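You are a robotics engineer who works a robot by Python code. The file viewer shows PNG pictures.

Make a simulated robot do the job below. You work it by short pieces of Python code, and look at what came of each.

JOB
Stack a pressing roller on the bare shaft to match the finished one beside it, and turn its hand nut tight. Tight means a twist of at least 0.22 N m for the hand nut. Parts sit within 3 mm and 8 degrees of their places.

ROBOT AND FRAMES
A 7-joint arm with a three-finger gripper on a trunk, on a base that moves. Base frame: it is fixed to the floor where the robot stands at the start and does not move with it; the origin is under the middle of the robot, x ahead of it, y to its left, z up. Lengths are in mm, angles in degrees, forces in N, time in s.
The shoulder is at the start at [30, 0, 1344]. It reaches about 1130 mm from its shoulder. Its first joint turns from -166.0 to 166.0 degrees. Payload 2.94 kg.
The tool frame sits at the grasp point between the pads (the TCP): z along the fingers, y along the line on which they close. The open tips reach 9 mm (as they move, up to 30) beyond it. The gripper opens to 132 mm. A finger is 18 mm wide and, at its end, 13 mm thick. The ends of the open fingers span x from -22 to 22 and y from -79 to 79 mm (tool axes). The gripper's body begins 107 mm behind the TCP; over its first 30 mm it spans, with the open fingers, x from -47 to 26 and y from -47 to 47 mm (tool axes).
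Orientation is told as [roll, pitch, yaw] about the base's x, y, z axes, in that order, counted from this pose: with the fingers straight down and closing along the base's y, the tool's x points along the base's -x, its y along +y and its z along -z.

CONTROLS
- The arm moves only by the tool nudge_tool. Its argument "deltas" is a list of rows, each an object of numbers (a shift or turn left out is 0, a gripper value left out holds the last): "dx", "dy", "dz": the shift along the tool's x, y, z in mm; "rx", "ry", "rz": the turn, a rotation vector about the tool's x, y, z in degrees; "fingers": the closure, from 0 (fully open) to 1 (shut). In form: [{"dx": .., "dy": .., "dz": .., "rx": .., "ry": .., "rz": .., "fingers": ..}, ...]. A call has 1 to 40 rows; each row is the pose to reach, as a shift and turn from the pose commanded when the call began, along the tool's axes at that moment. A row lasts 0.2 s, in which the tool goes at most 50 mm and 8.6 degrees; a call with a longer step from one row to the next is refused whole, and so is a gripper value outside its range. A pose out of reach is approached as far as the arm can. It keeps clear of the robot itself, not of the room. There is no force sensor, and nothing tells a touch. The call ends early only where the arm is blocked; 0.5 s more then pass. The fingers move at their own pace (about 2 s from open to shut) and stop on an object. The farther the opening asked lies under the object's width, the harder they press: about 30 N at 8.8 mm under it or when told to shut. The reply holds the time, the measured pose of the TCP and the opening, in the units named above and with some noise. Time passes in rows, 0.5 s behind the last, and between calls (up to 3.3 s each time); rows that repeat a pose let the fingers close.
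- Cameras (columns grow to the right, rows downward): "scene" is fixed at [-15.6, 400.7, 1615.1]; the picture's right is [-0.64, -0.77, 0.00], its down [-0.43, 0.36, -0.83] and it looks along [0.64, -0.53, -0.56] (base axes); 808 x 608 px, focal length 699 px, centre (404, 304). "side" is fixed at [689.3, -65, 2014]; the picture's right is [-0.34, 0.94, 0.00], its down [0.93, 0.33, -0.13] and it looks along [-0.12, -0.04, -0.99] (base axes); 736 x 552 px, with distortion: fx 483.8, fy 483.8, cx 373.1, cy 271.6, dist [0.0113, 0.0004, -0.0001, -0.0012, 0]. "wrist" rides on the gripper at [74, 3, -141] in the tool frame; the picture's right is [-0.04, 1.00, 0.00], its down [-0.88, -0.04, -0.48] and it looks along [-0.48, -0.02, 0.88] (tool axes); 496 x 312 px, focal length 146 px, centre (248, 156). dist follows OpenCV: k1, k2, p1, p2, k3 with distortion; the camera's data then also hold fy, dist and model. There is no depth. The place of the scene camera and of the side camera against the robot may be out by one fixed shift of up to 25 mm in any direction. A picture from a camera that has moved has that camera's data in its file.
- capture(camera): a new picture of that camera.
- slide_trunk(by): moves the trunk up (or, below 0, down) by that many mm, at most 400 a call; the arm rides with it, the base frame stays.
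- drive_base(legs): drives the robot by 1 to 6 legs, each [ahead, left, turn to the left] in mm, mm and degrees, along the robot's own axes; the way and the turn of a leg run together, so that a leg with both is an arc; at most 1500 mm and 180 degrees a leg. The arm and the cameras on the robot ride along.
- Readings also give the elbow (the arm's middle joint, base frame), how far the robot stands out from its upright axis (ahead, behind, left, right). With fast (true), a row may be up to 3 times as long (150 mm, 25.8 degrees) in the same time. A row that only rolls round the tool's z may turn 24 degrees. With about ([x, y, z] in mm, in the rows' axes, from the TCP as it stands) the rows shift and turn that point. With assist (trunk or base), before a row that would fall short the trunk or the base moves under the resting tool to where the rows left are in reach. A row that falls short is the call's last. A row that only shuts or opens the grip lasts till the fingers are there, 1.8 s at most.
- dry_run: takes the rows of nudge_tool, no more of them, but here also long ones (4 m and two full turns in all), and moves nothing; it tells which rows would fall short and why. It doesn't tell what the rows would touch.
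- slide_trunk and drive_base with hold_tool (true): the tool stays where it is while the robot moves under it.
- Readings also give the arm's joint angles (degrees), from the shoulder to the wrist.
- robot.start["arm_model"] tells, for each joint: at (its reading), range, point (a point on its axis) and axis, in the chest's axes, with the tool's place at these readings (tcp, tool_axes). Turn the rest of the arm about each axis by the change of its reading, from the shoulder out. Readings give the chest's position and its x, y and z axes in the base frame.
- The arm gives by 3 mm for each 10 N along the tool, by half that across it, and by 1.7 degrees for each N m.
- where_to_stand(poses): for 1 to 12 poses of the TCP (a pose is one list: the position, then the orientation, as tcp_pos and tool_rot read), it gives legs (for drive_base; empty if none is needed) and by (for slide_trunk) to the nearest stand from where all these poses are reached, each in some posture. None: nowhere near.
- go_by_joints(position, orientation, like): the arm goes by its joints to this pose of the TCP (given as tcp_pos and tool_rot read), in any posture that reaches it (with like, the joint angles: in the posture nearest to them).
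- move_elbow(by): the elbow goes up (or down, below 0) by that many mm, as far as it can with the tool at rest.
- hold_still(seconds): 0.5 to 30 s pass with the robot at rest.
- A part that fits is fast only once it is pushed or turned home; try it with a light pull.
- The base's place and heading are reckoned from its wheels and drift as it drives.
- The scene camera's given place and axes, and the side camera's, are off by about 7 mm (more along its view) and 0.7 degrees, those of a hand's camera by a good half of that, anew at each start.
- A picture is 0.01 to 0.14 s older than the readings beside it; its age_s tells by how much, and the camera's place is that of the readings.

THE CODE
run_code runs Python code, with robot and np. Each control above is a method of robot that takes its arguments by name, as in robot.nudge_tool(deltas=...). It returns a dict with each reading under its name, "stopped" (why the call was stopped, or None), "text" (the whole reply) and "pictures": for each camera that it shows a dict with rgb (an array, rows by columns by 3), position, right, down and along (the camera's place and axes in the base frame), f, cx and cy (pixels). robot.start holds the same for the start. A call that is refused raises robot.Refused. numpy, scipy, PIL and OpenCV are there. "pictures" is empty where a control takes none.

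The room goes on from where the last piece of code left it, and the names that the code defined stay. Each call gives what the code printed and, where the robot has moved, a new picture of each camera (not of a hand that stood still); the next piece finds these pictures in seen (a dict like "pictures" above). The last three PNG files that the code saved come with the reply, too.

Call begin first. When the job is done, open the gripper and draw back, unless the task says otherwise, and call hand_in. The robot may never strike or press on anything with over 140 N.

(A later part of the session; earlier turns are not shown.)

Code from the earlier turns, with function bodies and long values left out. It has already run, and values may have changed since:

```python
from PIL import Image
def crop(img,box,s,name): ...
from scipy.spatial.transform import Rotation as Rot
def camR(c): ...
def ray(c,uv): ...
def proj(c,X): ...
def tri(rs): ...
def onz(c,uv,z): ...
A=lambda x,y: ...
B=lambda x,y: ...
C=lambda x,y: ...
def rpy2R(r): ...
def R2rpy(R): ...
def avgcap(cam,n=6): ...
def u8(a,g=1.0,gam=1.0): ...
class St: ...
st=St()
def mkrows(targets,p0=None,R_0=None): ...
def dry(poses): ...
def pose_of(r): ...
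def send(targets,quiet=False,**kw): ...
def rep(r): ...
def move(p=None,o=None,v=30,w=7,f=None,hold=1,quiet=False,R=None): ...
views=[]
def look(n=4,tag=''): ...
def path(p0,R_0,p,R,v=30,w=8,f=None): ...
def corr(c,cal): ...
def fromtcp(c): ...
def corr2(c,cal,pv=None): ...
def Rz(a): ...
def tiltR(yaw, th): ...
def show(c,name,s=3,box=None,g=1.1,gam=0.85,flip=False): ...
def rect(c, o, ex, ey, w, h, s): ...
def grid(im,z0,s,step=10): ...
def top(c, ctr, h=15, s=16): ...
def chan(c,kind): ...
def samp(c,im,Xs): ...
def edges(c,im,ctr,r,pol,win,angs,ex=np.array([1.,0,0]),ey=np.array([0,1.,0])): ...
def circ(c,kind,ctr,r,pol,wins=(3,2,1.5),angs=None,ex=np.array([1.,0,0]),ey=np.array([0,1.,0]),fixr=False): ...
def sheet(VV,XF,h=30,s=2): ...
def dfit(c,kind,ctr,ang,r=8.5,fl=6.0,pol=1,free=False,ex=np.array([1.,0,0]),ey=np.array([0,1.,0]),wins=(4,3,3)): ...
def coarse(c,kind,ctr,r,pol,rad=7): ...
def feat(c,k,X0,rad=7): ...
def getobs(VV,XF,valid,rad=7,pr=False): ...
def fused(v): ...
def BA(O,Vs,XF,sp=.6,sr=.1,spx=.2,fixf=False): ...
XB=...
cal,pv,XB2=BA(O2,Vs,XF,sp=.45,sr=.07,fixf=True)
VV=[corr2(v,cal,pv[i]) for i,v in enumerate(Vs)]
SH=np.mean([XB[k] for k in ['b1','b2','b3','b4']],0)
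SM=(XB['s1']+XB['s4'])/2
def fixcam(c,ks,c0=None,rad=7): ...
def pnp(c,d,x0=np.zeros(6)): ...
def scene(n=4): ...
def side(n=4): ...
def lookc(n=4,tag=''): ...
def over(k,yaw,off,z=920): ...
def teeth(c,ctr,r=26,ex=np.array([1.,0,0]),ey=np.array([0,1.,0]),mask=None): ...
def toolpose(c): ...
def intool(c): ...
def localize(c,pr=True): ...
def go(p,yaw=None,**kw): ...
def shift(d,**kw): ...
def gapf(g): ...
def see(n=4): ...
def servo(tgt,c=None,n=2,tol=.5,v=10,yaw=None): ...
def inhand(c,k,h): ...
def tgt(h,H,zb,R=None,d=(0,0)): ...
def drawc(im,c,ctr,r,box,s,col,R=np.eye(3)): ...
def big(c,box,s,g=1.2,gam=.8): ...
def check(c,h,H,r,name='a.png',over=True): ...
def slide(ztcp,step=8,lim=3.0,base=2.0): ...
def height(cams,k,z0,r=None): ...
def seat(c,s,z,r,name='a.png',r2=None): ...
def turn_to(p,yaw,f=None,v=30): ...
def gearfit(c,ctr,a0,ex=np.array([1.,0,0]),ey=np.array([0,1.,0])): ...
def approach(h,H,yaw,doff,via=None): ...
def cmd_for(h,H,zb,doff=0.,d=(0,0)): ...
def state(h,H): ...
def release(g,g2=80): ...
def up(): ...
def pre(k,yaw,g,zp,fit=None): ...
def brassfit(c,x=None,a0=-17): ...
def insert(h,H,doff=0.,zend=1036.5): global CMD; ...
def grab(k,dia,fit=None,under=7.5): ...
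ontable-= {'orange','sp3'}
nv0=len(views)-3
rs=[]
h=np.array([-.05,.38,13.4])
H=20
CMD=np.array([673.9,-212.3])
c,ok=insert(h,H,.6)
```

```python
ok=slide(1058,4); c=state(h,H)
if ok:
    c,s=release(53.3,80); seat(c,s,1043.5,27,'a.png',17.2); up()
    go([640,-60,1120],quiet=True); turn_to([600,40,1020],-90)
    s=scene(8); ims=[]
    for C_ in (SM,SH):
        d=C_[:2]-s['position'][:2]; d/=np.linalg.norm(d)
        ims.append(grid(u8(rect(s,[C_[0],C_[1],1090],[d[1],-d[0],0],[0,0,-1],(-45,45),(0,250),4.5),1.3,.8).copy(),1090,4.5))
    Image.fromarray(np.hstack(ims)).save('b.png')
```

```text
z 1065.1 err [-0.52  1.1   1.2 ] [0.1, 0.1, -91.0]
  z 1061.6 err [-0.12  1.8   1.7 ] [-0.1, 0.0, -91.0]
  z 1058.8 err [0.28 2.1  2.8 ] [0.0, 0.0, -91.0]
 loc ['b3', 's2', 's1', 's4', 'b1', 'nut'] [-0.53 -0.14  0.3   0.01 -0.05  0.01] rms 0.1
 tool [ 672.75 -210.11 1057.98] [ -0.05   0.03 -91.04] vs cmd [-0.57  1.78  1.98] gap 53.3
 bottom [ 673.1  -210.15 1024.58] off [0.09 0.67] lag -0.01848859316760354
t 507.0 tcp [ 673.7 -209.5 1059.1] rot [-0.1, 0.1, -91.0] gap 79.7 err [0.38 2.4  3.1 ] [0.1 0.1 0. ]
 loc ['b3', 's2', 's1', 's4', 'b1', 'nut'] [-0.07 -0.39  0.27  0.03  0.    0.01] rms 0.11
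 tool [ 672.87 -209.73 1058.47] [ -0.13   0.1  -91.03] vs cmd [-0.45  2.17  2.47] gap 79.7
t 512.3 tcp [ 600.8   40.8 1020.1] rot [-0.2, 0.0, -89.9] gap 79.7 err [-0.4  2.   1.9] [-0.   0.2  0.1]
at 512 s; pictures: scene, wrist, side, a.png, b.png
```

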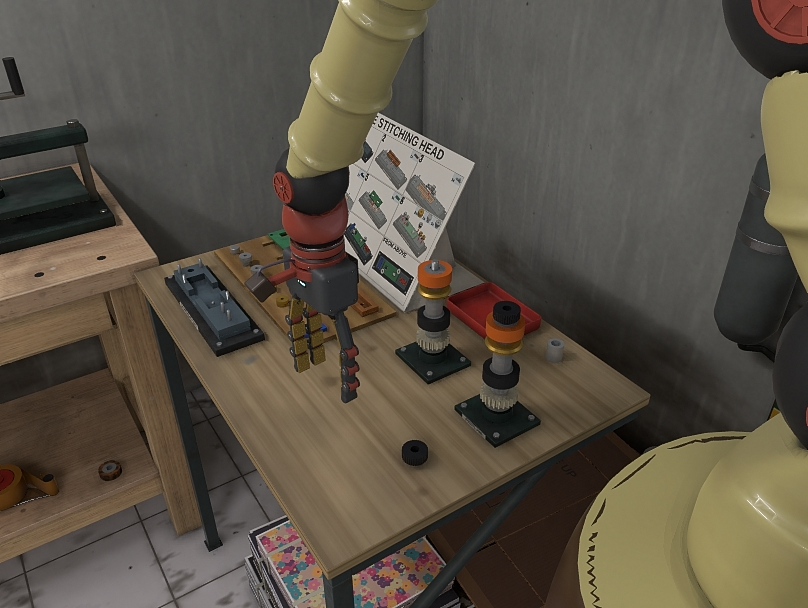

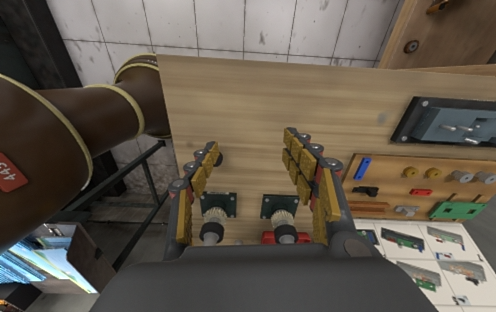

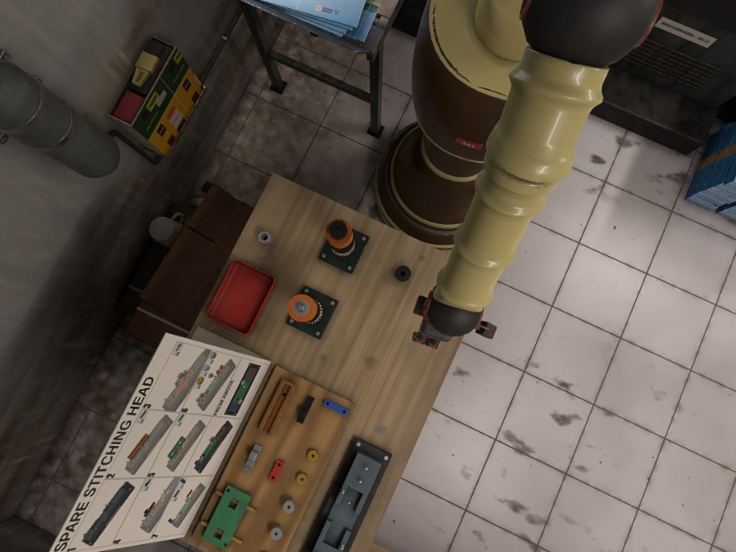

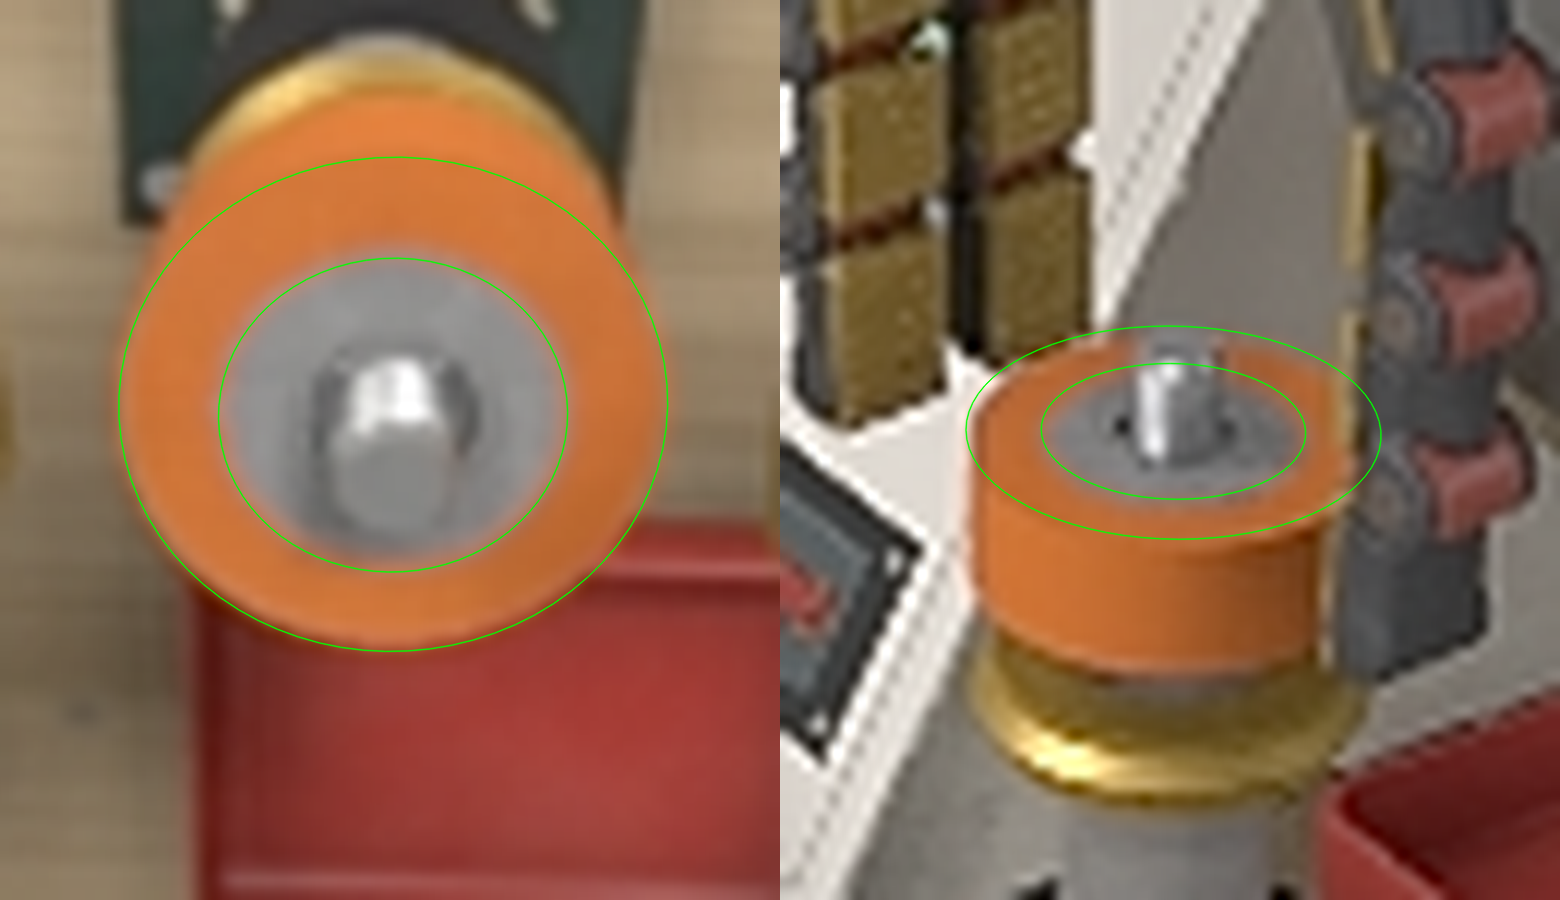

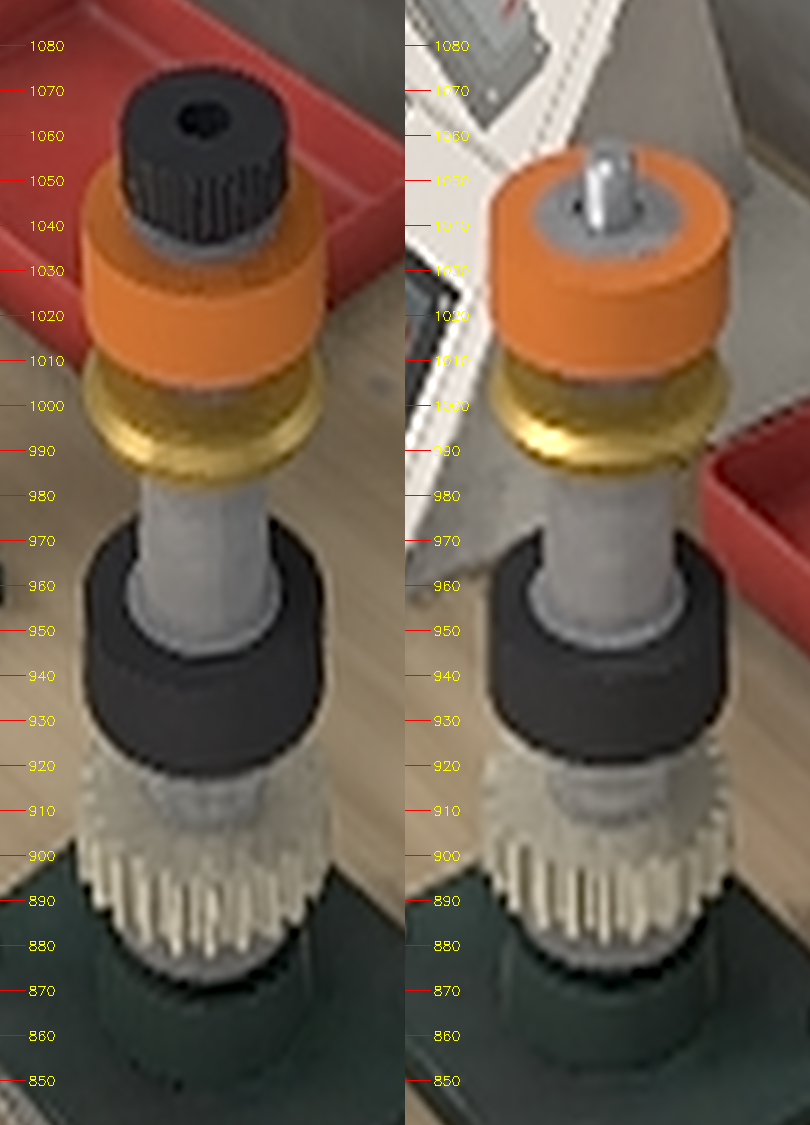

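```python
turn_to([560,0,1000],148,f=gapf(62))
c=pre('nut',148,62,894); show(c,'b.png',8,(188,90,308,200),g=1.5,gam=.7); print(st.last['joint angles'])
Image.fromarray(np.hstack([u8(rect(VV[i],[SH[0],SH[1],1062],[-1,0,0],[0,0,-1],(-12,12),(0,26),24),1.4,.8) for i in (11,)]+[u8(rect(c_,[SH[0],SH[1],1062],[-1,0,0],[0,0,-1],(-12,12),(0,26),24),1.2,.9) for c_ in [corr2(fused(v),cal) for v in views if abs(v['tcp'][2]-958)<2 and v['gap']>65][:1]])).save('a.png')
```

```text
t 518.6 tcp [ 560.8    0.4 1000. ] rot [-0.1, -0.2, 148.2] gap 61.7 err [-0.4  1.6  1.8] [0.19 0.12 0.2 ]
t 519.6 tcp [519.7 -39.4 997.5] rot [-0.1, -0.2, 148.1] gap 61.7 err [ 0.56  1.83 -0.7 ] [0.19 0.12 0.1 ]
 loc ['s2', 's1', 's4', 'nut'] [ 0.41  0.02  0.24 -0.03 -0.03  0.09] rms 0.1
 tool [517.74 -39.57 924.13] [  0.05  -0.02 148.05] vs cmd [-1.41  1.66  2.99] gap 61.7
 part (array([517.79, -40.23, 880.94]), np.float64(5.963072165535744), np.float64(1.0))
 loc ['s2', 's1', 'nut'] [-0.2   0.16 -0.41  0.02 -0.04  0.03] rms 0.09
 tool [517.98 -40.25 897.41] [  0.07   0.02 148.08] vs cmd [-1.22  1.64  2.4 ] gap 61.7
 loc ['s2', 's1', 'nut'] [-0.31  0.41  0.5  -0.02 -0.05  0.05] rms 0.08
 tool [518.14 -40.19 893.39] [  0.03   0.01 148.08] vs cmd [-0.88  1.69  1.79] gap 61.7
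 part (array([517.85, -40.12, 880.94]), np.float64(6.012698979428046), np.float64(1.0)) in tool [-0.28  0.09 12.45]
[4.9, 29.2, 46.7, 88.9, -0.2, 14.9, -152.8]
at 524 s; pictures: scene, wrist, side, b.png, a.png
```

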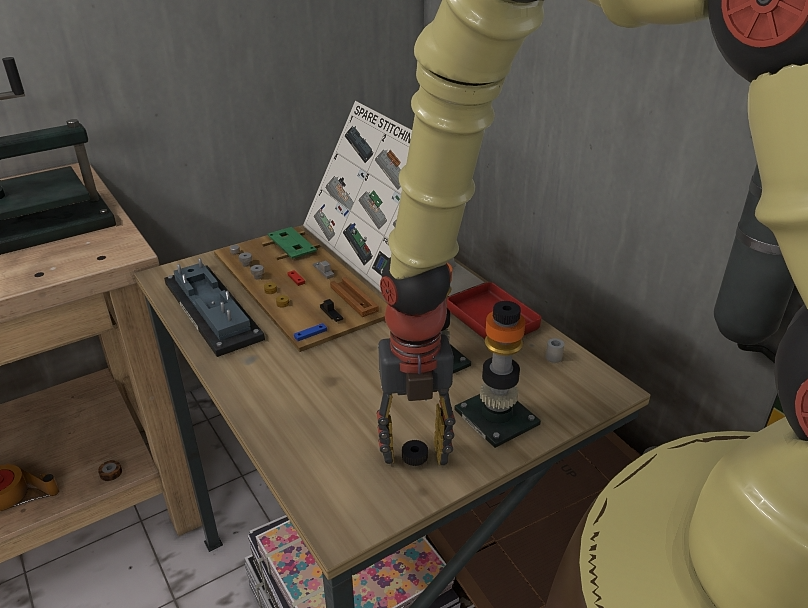

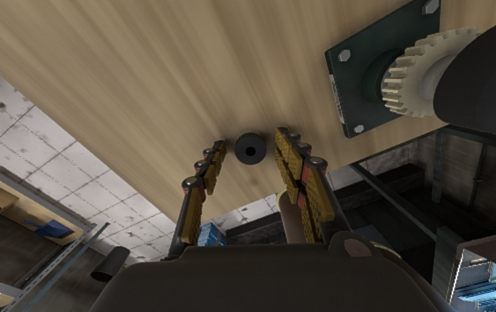

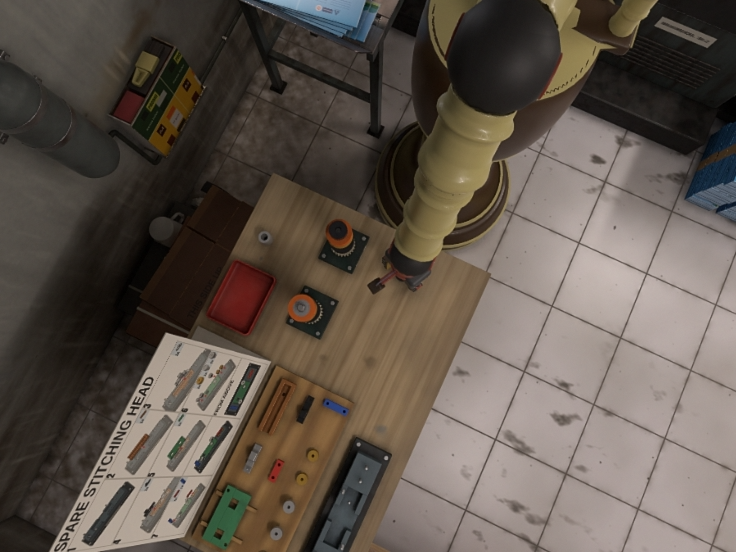

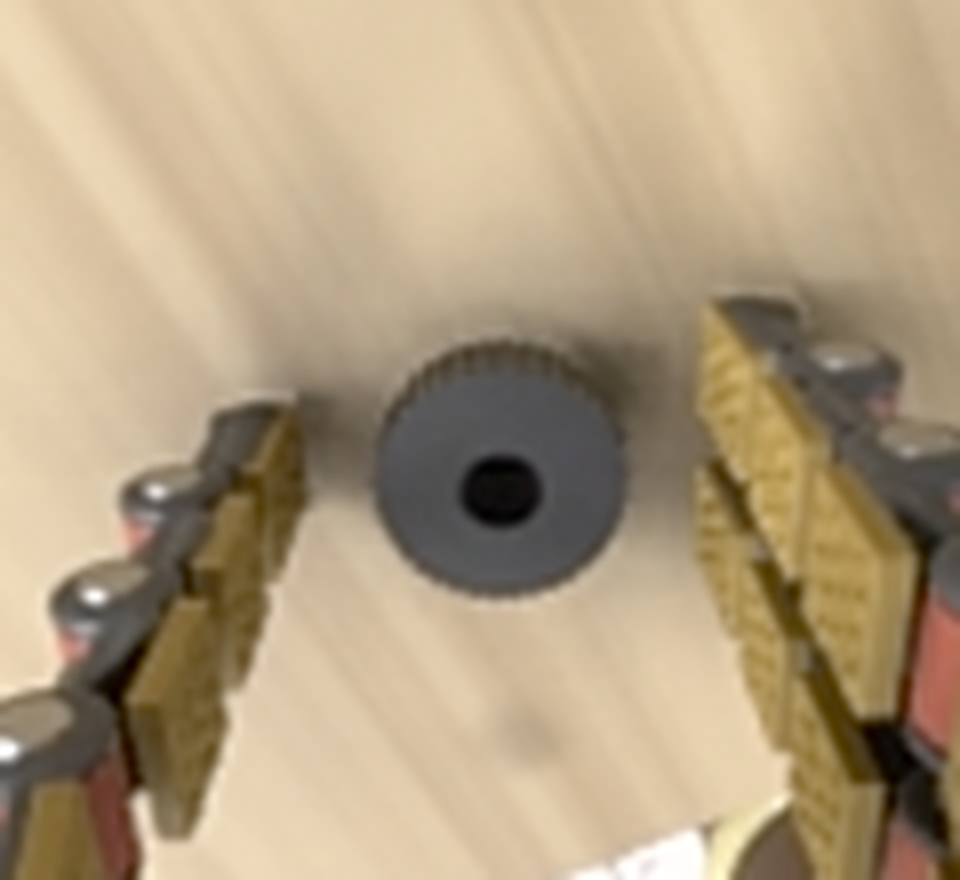

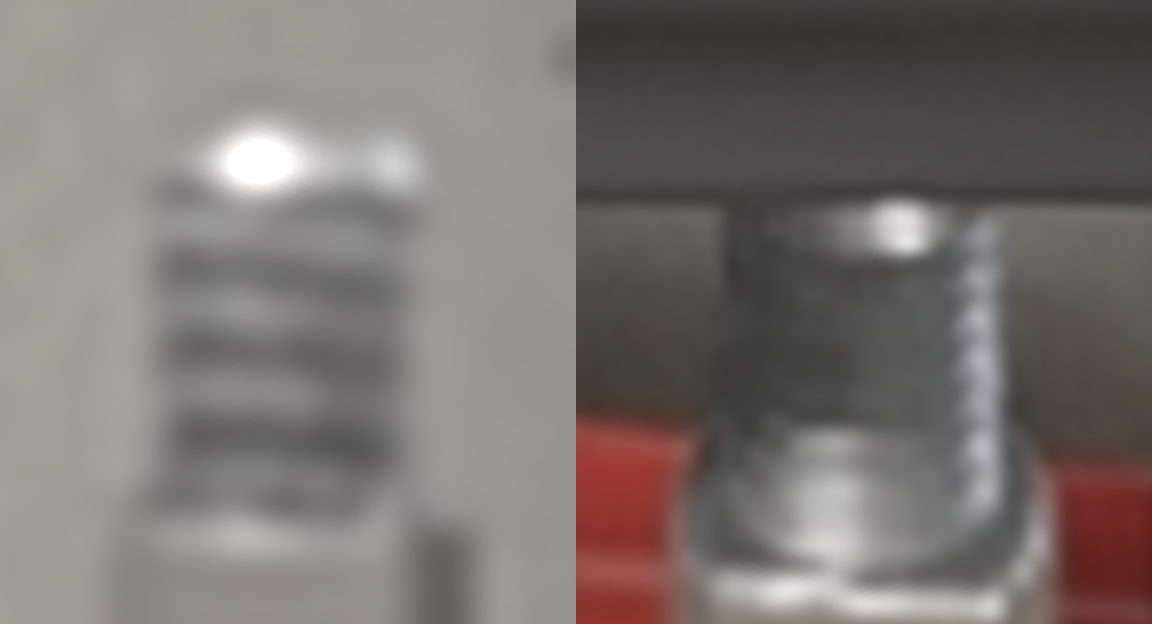

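```python
c,h,H=grab('nut',37.5,under=7)
c=approach(h,H,148,0,via=[530,-40,1120]); print(feat(intool(c),'nut',h,2.1),st.last['joint angles']); s=check(c,h,H,19)
```

```text
t 526.7 tcp [518.6 -41.1 893.5] rot [0.3, -0.1, 148.1] gap 36.9 err [-0.41  0.78  1.9 ] [-0.2   0.24  0.1 ]
 loc ['s2', 's1'] [-0.13  0.32  0.98 -0.03 -0.03  0.01] rms 0.01
 tool [518.01 -40.21 893.09] [  0.25  -0.13 148.1 ] vs cmd [-1.    1.66  1.49] gap 36.9
 gripped (array([517.64, -40.37, 880.94]), np.float64(5.972095267456177), np.float64(1.0)) [-0.21  0.28 12.15]
 loc ['s2', 's1', 's4'] [-0.12 -0.09  0.34 -0.01 -0.01 -0.02] rms 0.04
 tool [517.35 -40.74 923.4 ] [  0.24  -0.16 148.05] vs cmd [-1.66  1.14  1.79] gap 36.9
 lifted (array([-0.96,  0.39, 12.15]), np.float64(5.442184103185293), np.float64(0.75))
t 533.4 tcp [ 652.   -79.4 1120.2] rot [0.1, 0.0, 148.1] gap 36.9 err [0.8 1.8 2. ] [-0.08  0.05  0.1 ]
t 536.1 tcp [ 673.8 -211.7 1118.6] rot [0.1, 0.0, 148.1] gap 36.9 err [-0.74  0.2   2.71] [-0.08  0.05  0.1 ]
 loc ['b3', 'b2', 'b4'] [-0.03 -0.17 -0.12  0.03  0.   -0.02] rms 0.05
 tool [ 674.07 -211.38 1118.26] [  0.02  -0.12 148.13] vs cmd [-0.46  0.51  2.37] gap 36.9
 loc ['b3', 'b2', 'b4'] [ 0.   -0.12 -0.13  0.02  0.01 -0.01] rms 0.07
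 tool [ 673.79 -209.16 1095.49] [  0.04  -0.11 148.08] vs cmd [-0.07  2.07  2.16] gap 36.9
 bottom [ 673.4  -209.28 1062.8 ] [0.39 1.55]
(array([-1.6 ,  0.12, 12.15]), np.float64(4.831627777645177), np.float64(0.9166666666666666)) [18.2, 32.0, 27.5, 71.9, 0.1, 48.3, -166.4]
 part bottom [ 673.4  -209.28 1062.8 ] off [0.39 1.55]
at 538 s; pictures: scene, wrist, side, a.png
```

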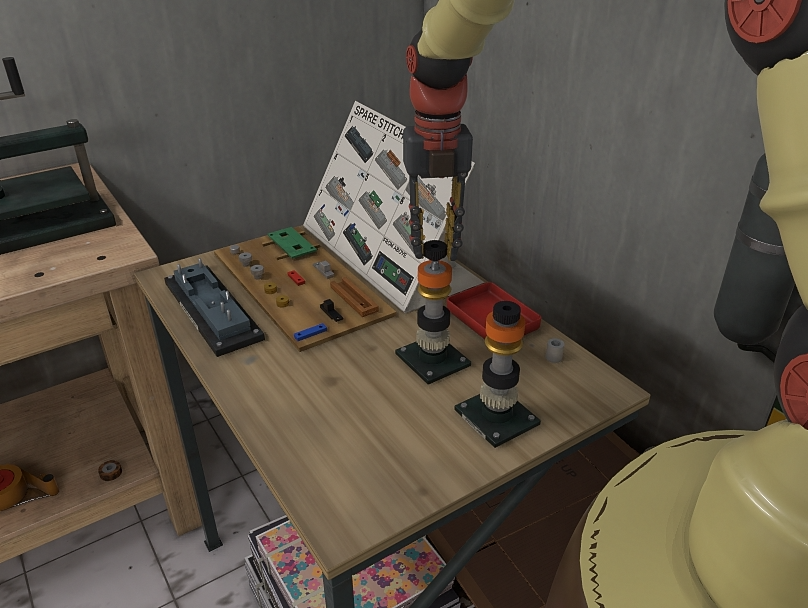

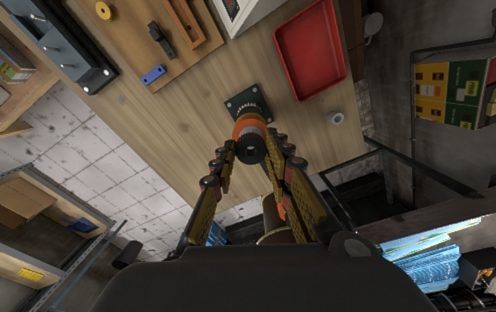

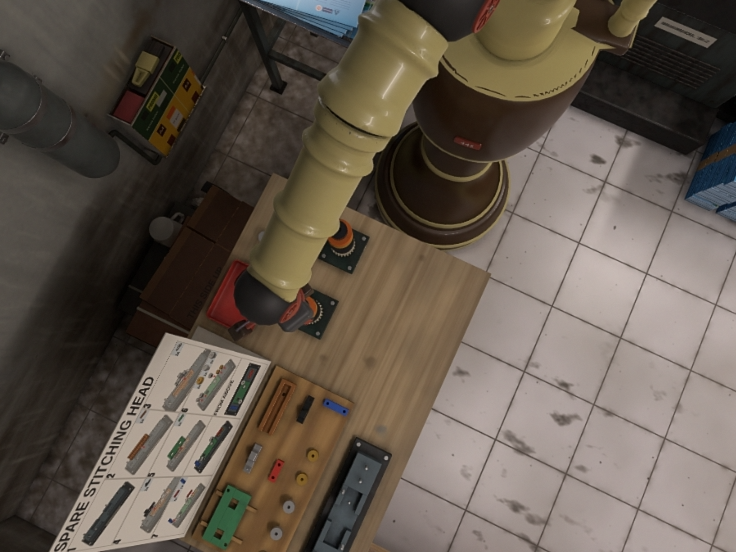

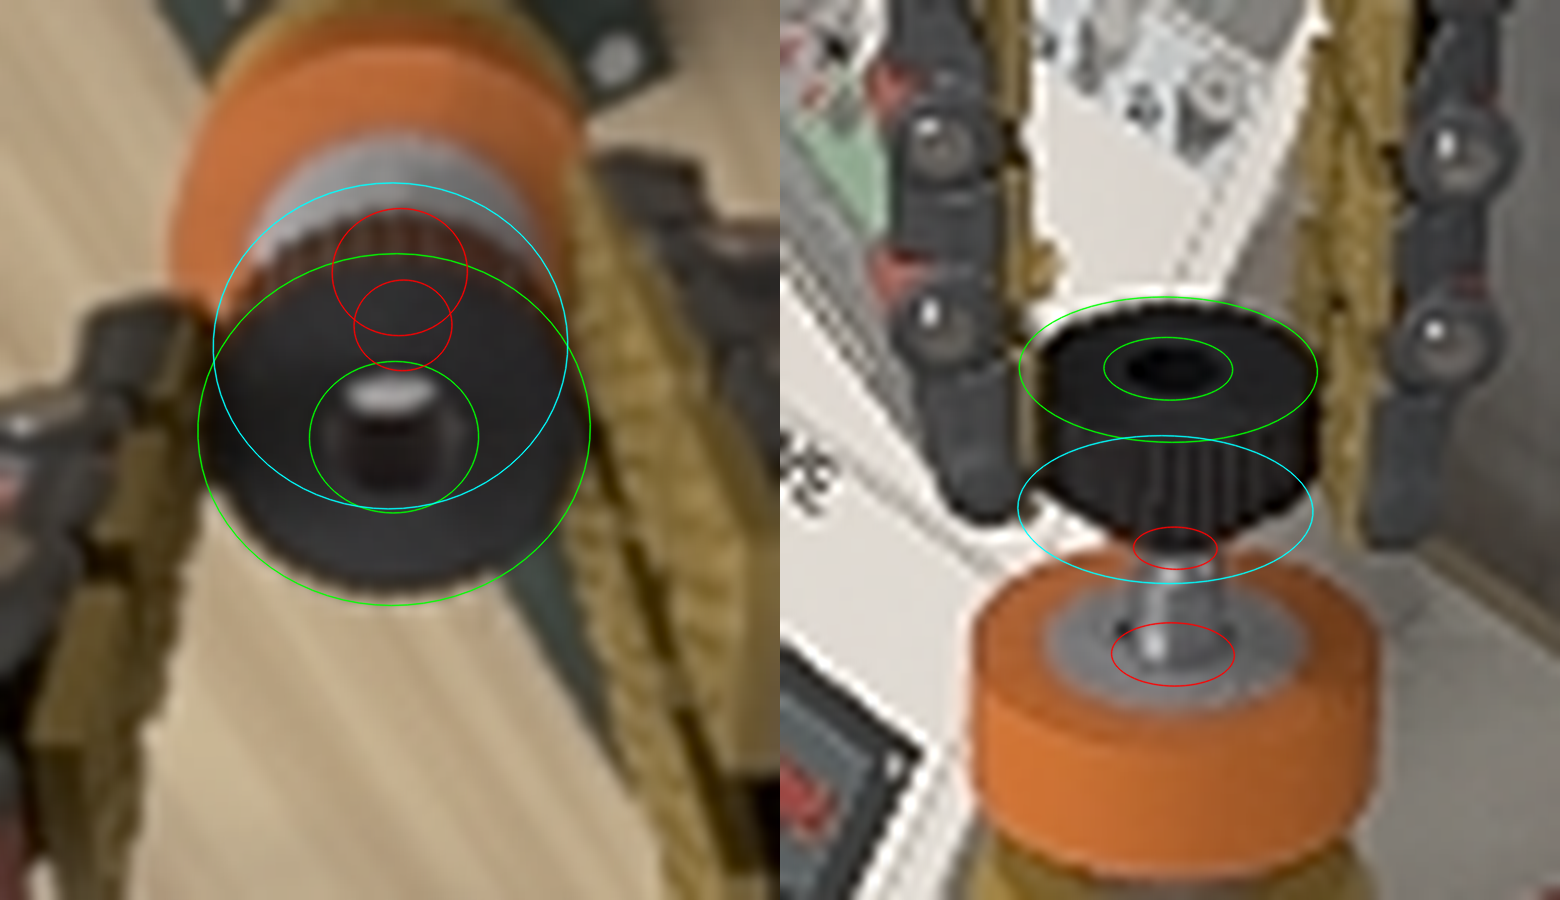

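```python
h=np.array([-.25,.28,12.3]); H=20.5; CMD=np.array([673.7,-212.4])
def nstep(zb,gain,v=1):
    global CMD
    move(cmd_for(h,H,zb),v=v,quiet=True); c=state(h,H)
    CMD=CMD-gain*np.clip(c['pb'][:2]-SH[:2]-[0,.1],-1.5,1.5); return c
for zb,g in ((1060.5,.6),(1058.5,.5),(1057,.3),(1055,.2),(1053,0),(1051,0),(1049,0)):
    c=nstep(zb,g)
    if c['pb'][2]-zb>2.3: print('contact'); break
s=check(c,h,H,18.5)
```

```text
loc ['b3', 'b2', 'b4'] [ 0.24  0.13 -0.07 -0.02  0.05  0.01] rms 0.06
 tool [ 674.19 -210.24 1092.87] [  0.04  -0.16 148.1 ] vs cmd [0.13 2.06 1.57] gap 36.9
 bottom [ 673.74 -210.31 1060.07] off [0.73 0.51] lag -0.4332625369061134
 loc ['b3', 'b2', 'b4'] [-0.09 -0.33 -0.07  0.05 -0.02  0.  ] rms 0.02
 tool [ 673.42 -210.86 1091.07] [  0.01  -0.07 148.05] vs cmd [-0.2   1.68  1.77] gap 36.9
 bottom [ 673.03 -210.95 1058.27] off [ 0.01 -0.13] lag -0.2255130926516813
 loc ['b2', 'b4'] [-0.04 -0.03 -0.17  0.01 -0.    0.  ] rms 0.08
 tool [ 672.7  -210.05 1088.96] [  0.04  -0.06 148.11] vs cmd [-0.92  2.38  1.16] gap 36.7
 bottom [ 672.29 -210.15 1056.16] off [-0.72  0.67] lag -0.8424964674022704
 loc ['b3', 'b2', 'b4'] [ 0.28 -0.15 -0.31  0.03  0.04  0.02] rms 0.06
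 tool [ 673.61 -210.59 1087.81] [  0.03  -0.06 148.07] vs cmd [-0.22  2.01  2.01] gap 36.7
 bottom [ 673.22 -210.69 1055.01] off [0.2  0.13] lag 0.012073048203546932
 loc ['b3', 'b2', 'b4'] [-0.19  0.03 -0.09 -0.   -0.02 -0.03] rms 0.08
 tool [ 673.96 -210.81 1085.58] [ -0.01  -0.07 148.1 ] vs cmd [0.17 1.8  1.78] gap 36.7
 bottom [ 673.57 -210.89 1052.78] off [ 0.56 -0.07] lag -0.22496024884617327
 loc ['b3', 'b2', 'b4'] [-0.48  0.02 -0.02 -0.   -0.06 -0.01] rms 0.06
 tool [ 673.32 -211.19 1084.33] [ -0.1   -0.   148.06] vs cmd [-0.47  1.41  2.53] gap 36.7
 bottom [ 672.99 -211.25 1051.53] off [-0.02 -0.43] lag 0.5314803993585429
 loc ['b2'] [ 0.35 -0.08 -0.06  0.01  0.05  0.01] rms 0.02
 tool [ 673.62 -210.36 1082.41] [ -0.03   0.   148.12] vs cmd [-0.17  2.25  2.61] gap 36.7
 bottom [ 673.27 -210.45 1049.61] off [0.26 0.37] lag 0.6144794115912191
 part bottom [ 673.27 -210.45 1049.61] off [0.26 0.37]
at 548 s; pictures: scene, wrist, side, a.png
```

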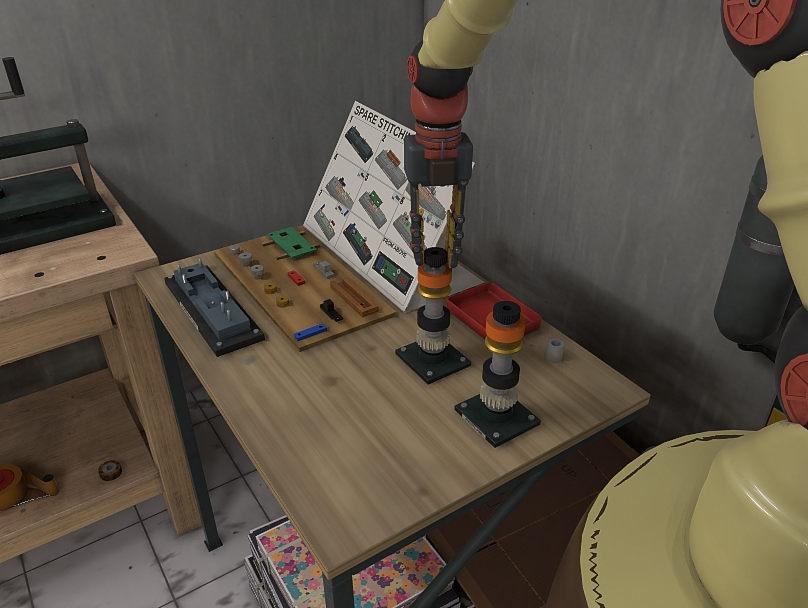

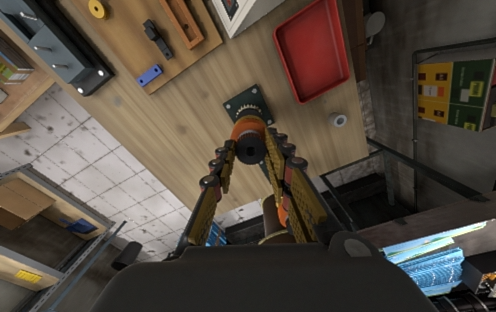

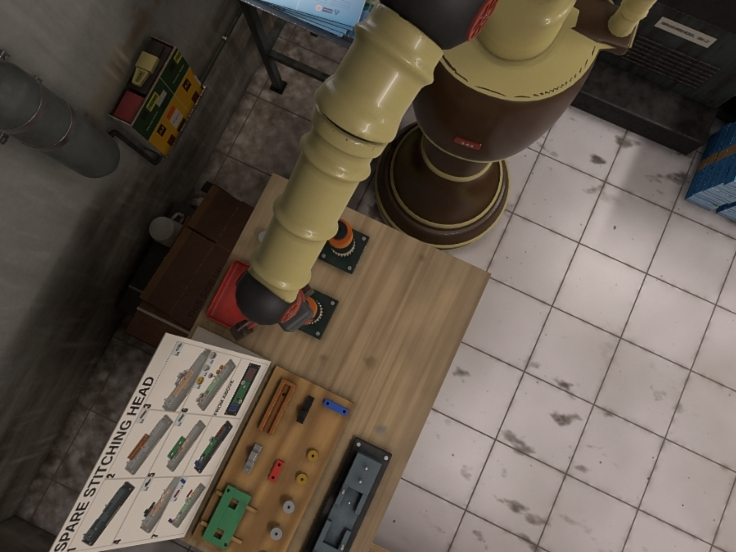

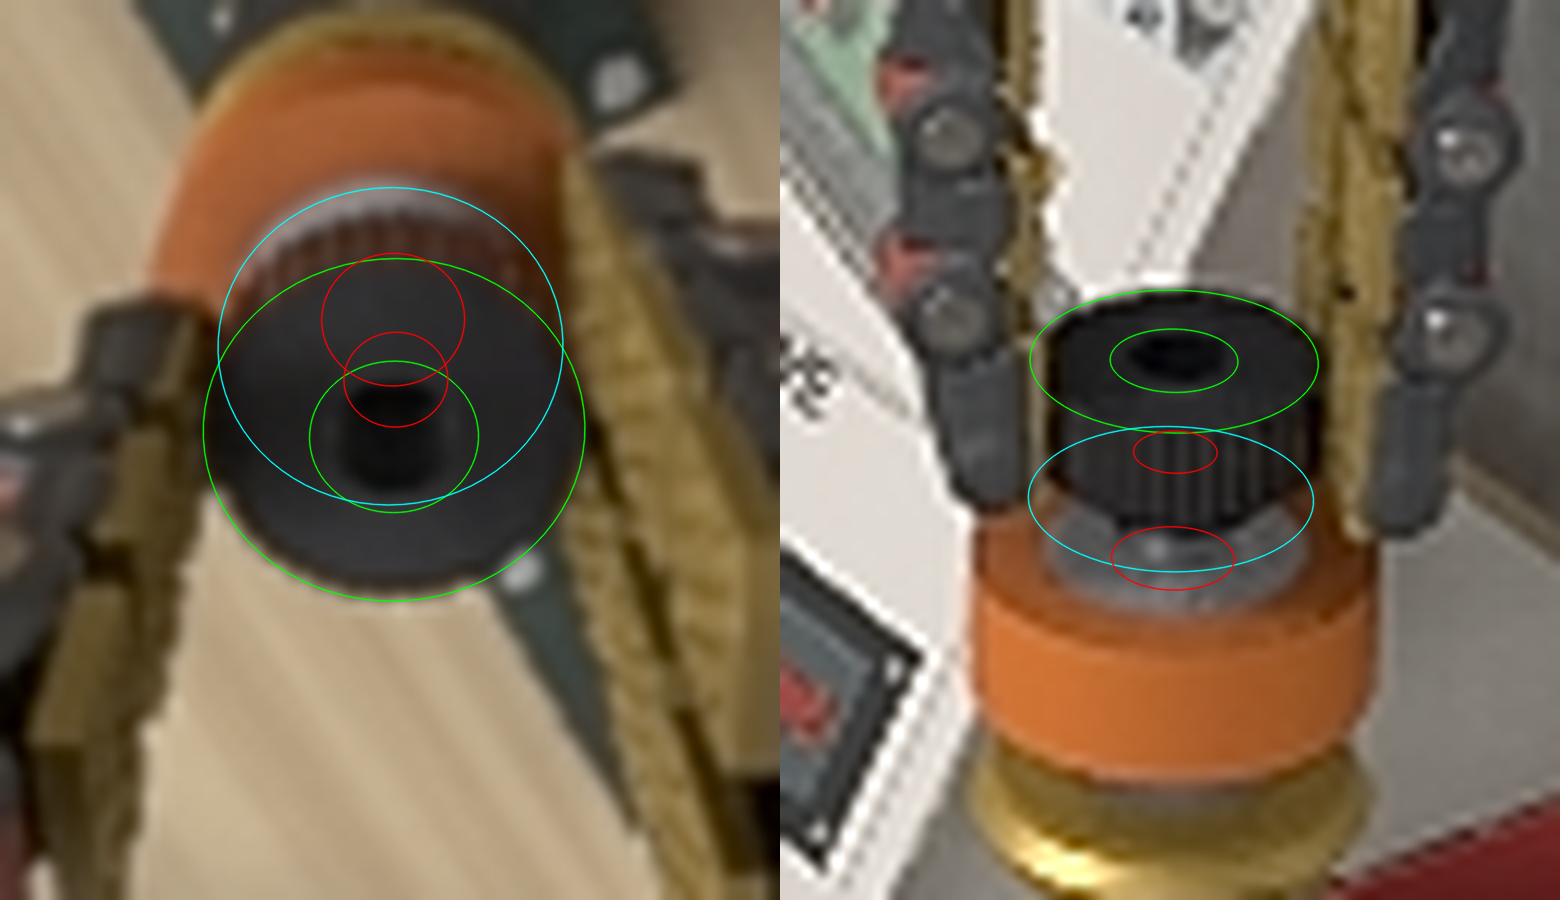

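```python
for zb in (1047.5,1046,1044.5,1043):
    c=nstep(zb,0)
    if c['pb'][2]-zb>1.8: print('contact'); break
s=check(c,h,H,18.5)
```

```text
loc ['b2'] [ 0.39 -0.06 -0.06  0.01  0.06  0.01] rms 0.02
 tool [ 673.58 -210.38 1082.43] [ -0.03  -0.   148.12] vs cmd [-0.22  2.23  4.13] gap 36.7
 bottom [ 673.22 -210.47 1049.63] off [0.21 0.35] lag 2.1279663236425677
contact
 part bottom [ 673.22 -210.47 1049.63] off [0.21 0.35]
at 549 s; pictures: scene, wrist, side, a.png
```

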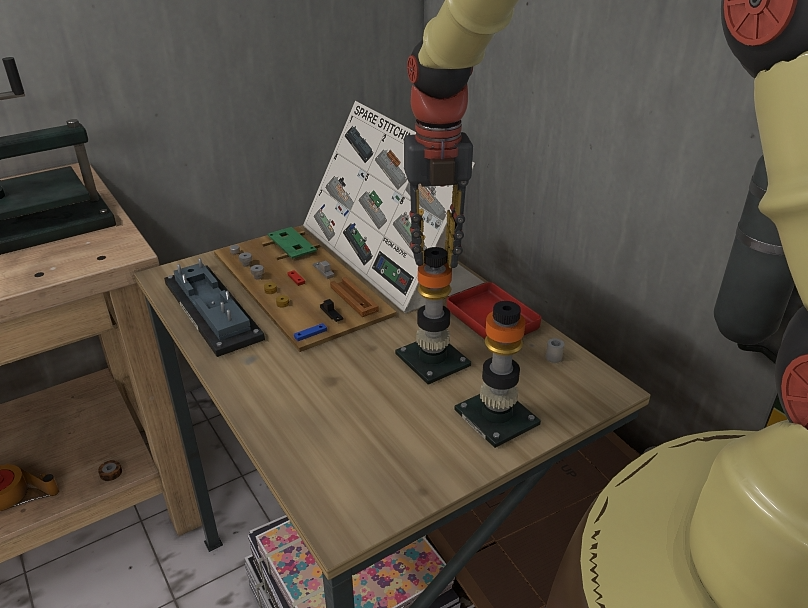

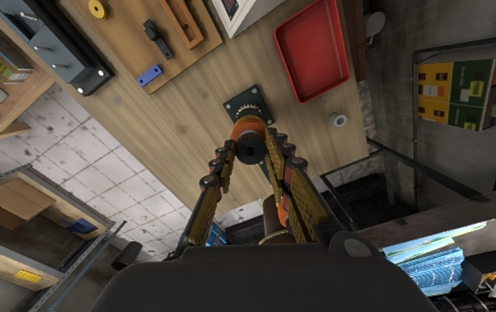

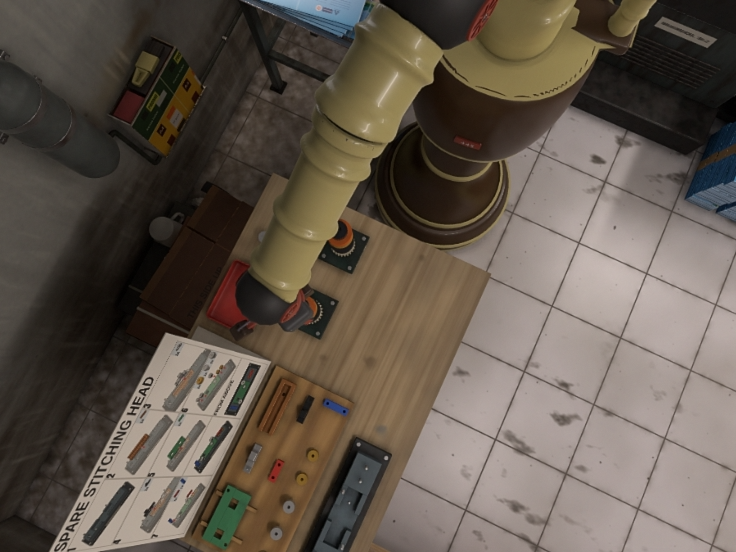

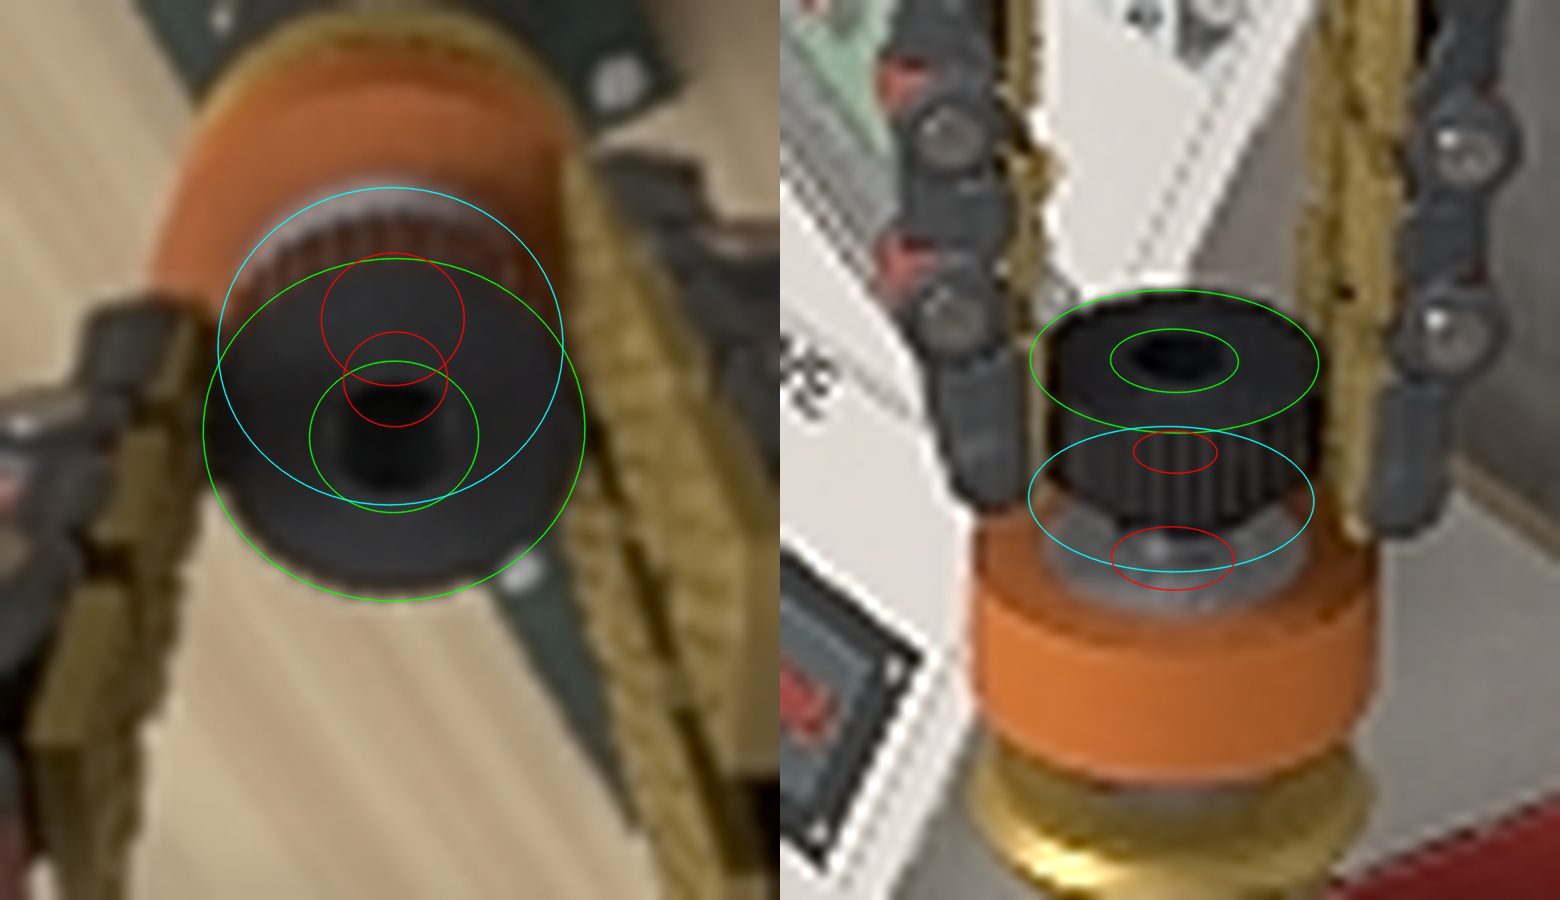

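```python
yawc=148.; zbc=1047.0
def npose(yaw,zb):
    R=rpy2R([0,0,yaw]); return np.r_[CMD,zb-2.0]-R@(h+[0,0,H]),R
LOG=[]
def screw(dy,dz,w=7.5,f=None,img=True):
    global yawc,zbc
    n=int(np.ceil(abs(dy)/w)) or 1
    T=[npose(yawc+dy*k/n,zbc+dz*k/n)+(f,) for k in range(1,n+1)]
    r=send(T+[T[-1]],quiet=True); yawc+=dy; zbc+=dz
    c=localize(lookc(3),pr=False); c['p'],c['R']=toolpose(c); pb=c['p']+c['R']@(h+[0,0,H]); c['pb']=pb
    lag=Rot.from_matrix(c['R']@st.R.T).as_rotvec(degrees=True); c['lag']=lag[2]
    print(f"yaw {yawc:7.1f} zcmd {zbc:7.2f} bottom {pb[2]:7.2f} off {pb[:2]-SH[:2]} tilt {lag[:2]} twistlag {lag[2]:5.2f} gap {c['gap']} j7 {c['q'][6]}",r['stopped'] or '')
    LOG.append((yawc,zbc,pb[2],lag[2])); return c
for i in range(11):
    c=screw(-30,-1.75/12)
    if c['lag']>.7 or st.last['stopped']: print('twist'); break
s=check(c,h,H,18.5)
```

```text
yaw   118.0 zcmd 1046.85 bottom 1049.58 off [ 0.19 -0.29] tilt [ 0.19 -0.03] twistlag -0.15 gap 36.7 j7 -136.5 
yaw    88.0 zcmd 1046.71 bottom 1049.63 off [-0.08 -0.63] tilt [ 0.29 -0.14] twistlag -0.10 gap 36.7 j7 -106.6 
yaw    58.0 zcmd 1046.56 bottom 1049.26 off [ 0.04 -0.5 ] tilt [0.27 0.04] twistlag -0.06 gap 36.7 j7 -76.7 
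yaw    28.0 zcmd 1046.42 bottom 1048.82 off [-0.54 -0.27] tilt [ 0.28 -0.05] twistlag  0.12 gap 36.7 j7 -46.9 
yaw    -2.0 zcmd 1046.27 bottom 1049.02 off [-0.42 -0.17] tilt [ 0.18 -0.14] twistlag  0.12 gap 36.7 j7 -16.8 
yaw   -32.0 zcmd 1046.13 bottom 1049.03 off [-0.31  0.24] tilt [-0.01  0.26] twistlag  0.11 gap 36.7 j7 13.5 
yaw   -62.0 zcmd 1045.98 bottom 1048.93 off [-0.22  0.09] tilt [0.15 0.11] twistlag  0.18 gap 36.7 j7 43.3 
yaw   -92.0 zcmd 1045.83 bottom 1048.94 off [-0.    0.41] tilt [0.18 0.05] twistlag  0.21 gap 36.7 j7 73.4 
yaw  -122.0 zcmd 1045.69 bottom 1048.34 off [0.26 0.09] tilt [ 0.19 -0.01] twistlag  0.05 gap 36.7 j7 103.4 
yaw  -152.0 zcmd 1045.54 bottom 1047.86 off [ 0.45 -0.03] tilt [ 0.19 -0.1 ] twistlag -0.02 gap 36.7 j7 133.4 
yaw  -182.0 zcmd 1045.40 bottom 1048.90 off [ 0.75 -0.11] tilt [ 0.02 -0.15] twistlag  0.22 gap 36.7 j7 163.3 
 part bottom [ 673.77 -210.93 1048.9 ] off [ 0.75 -0.11]
at 567 s; pictures: scene, wrist, side, a.png
```

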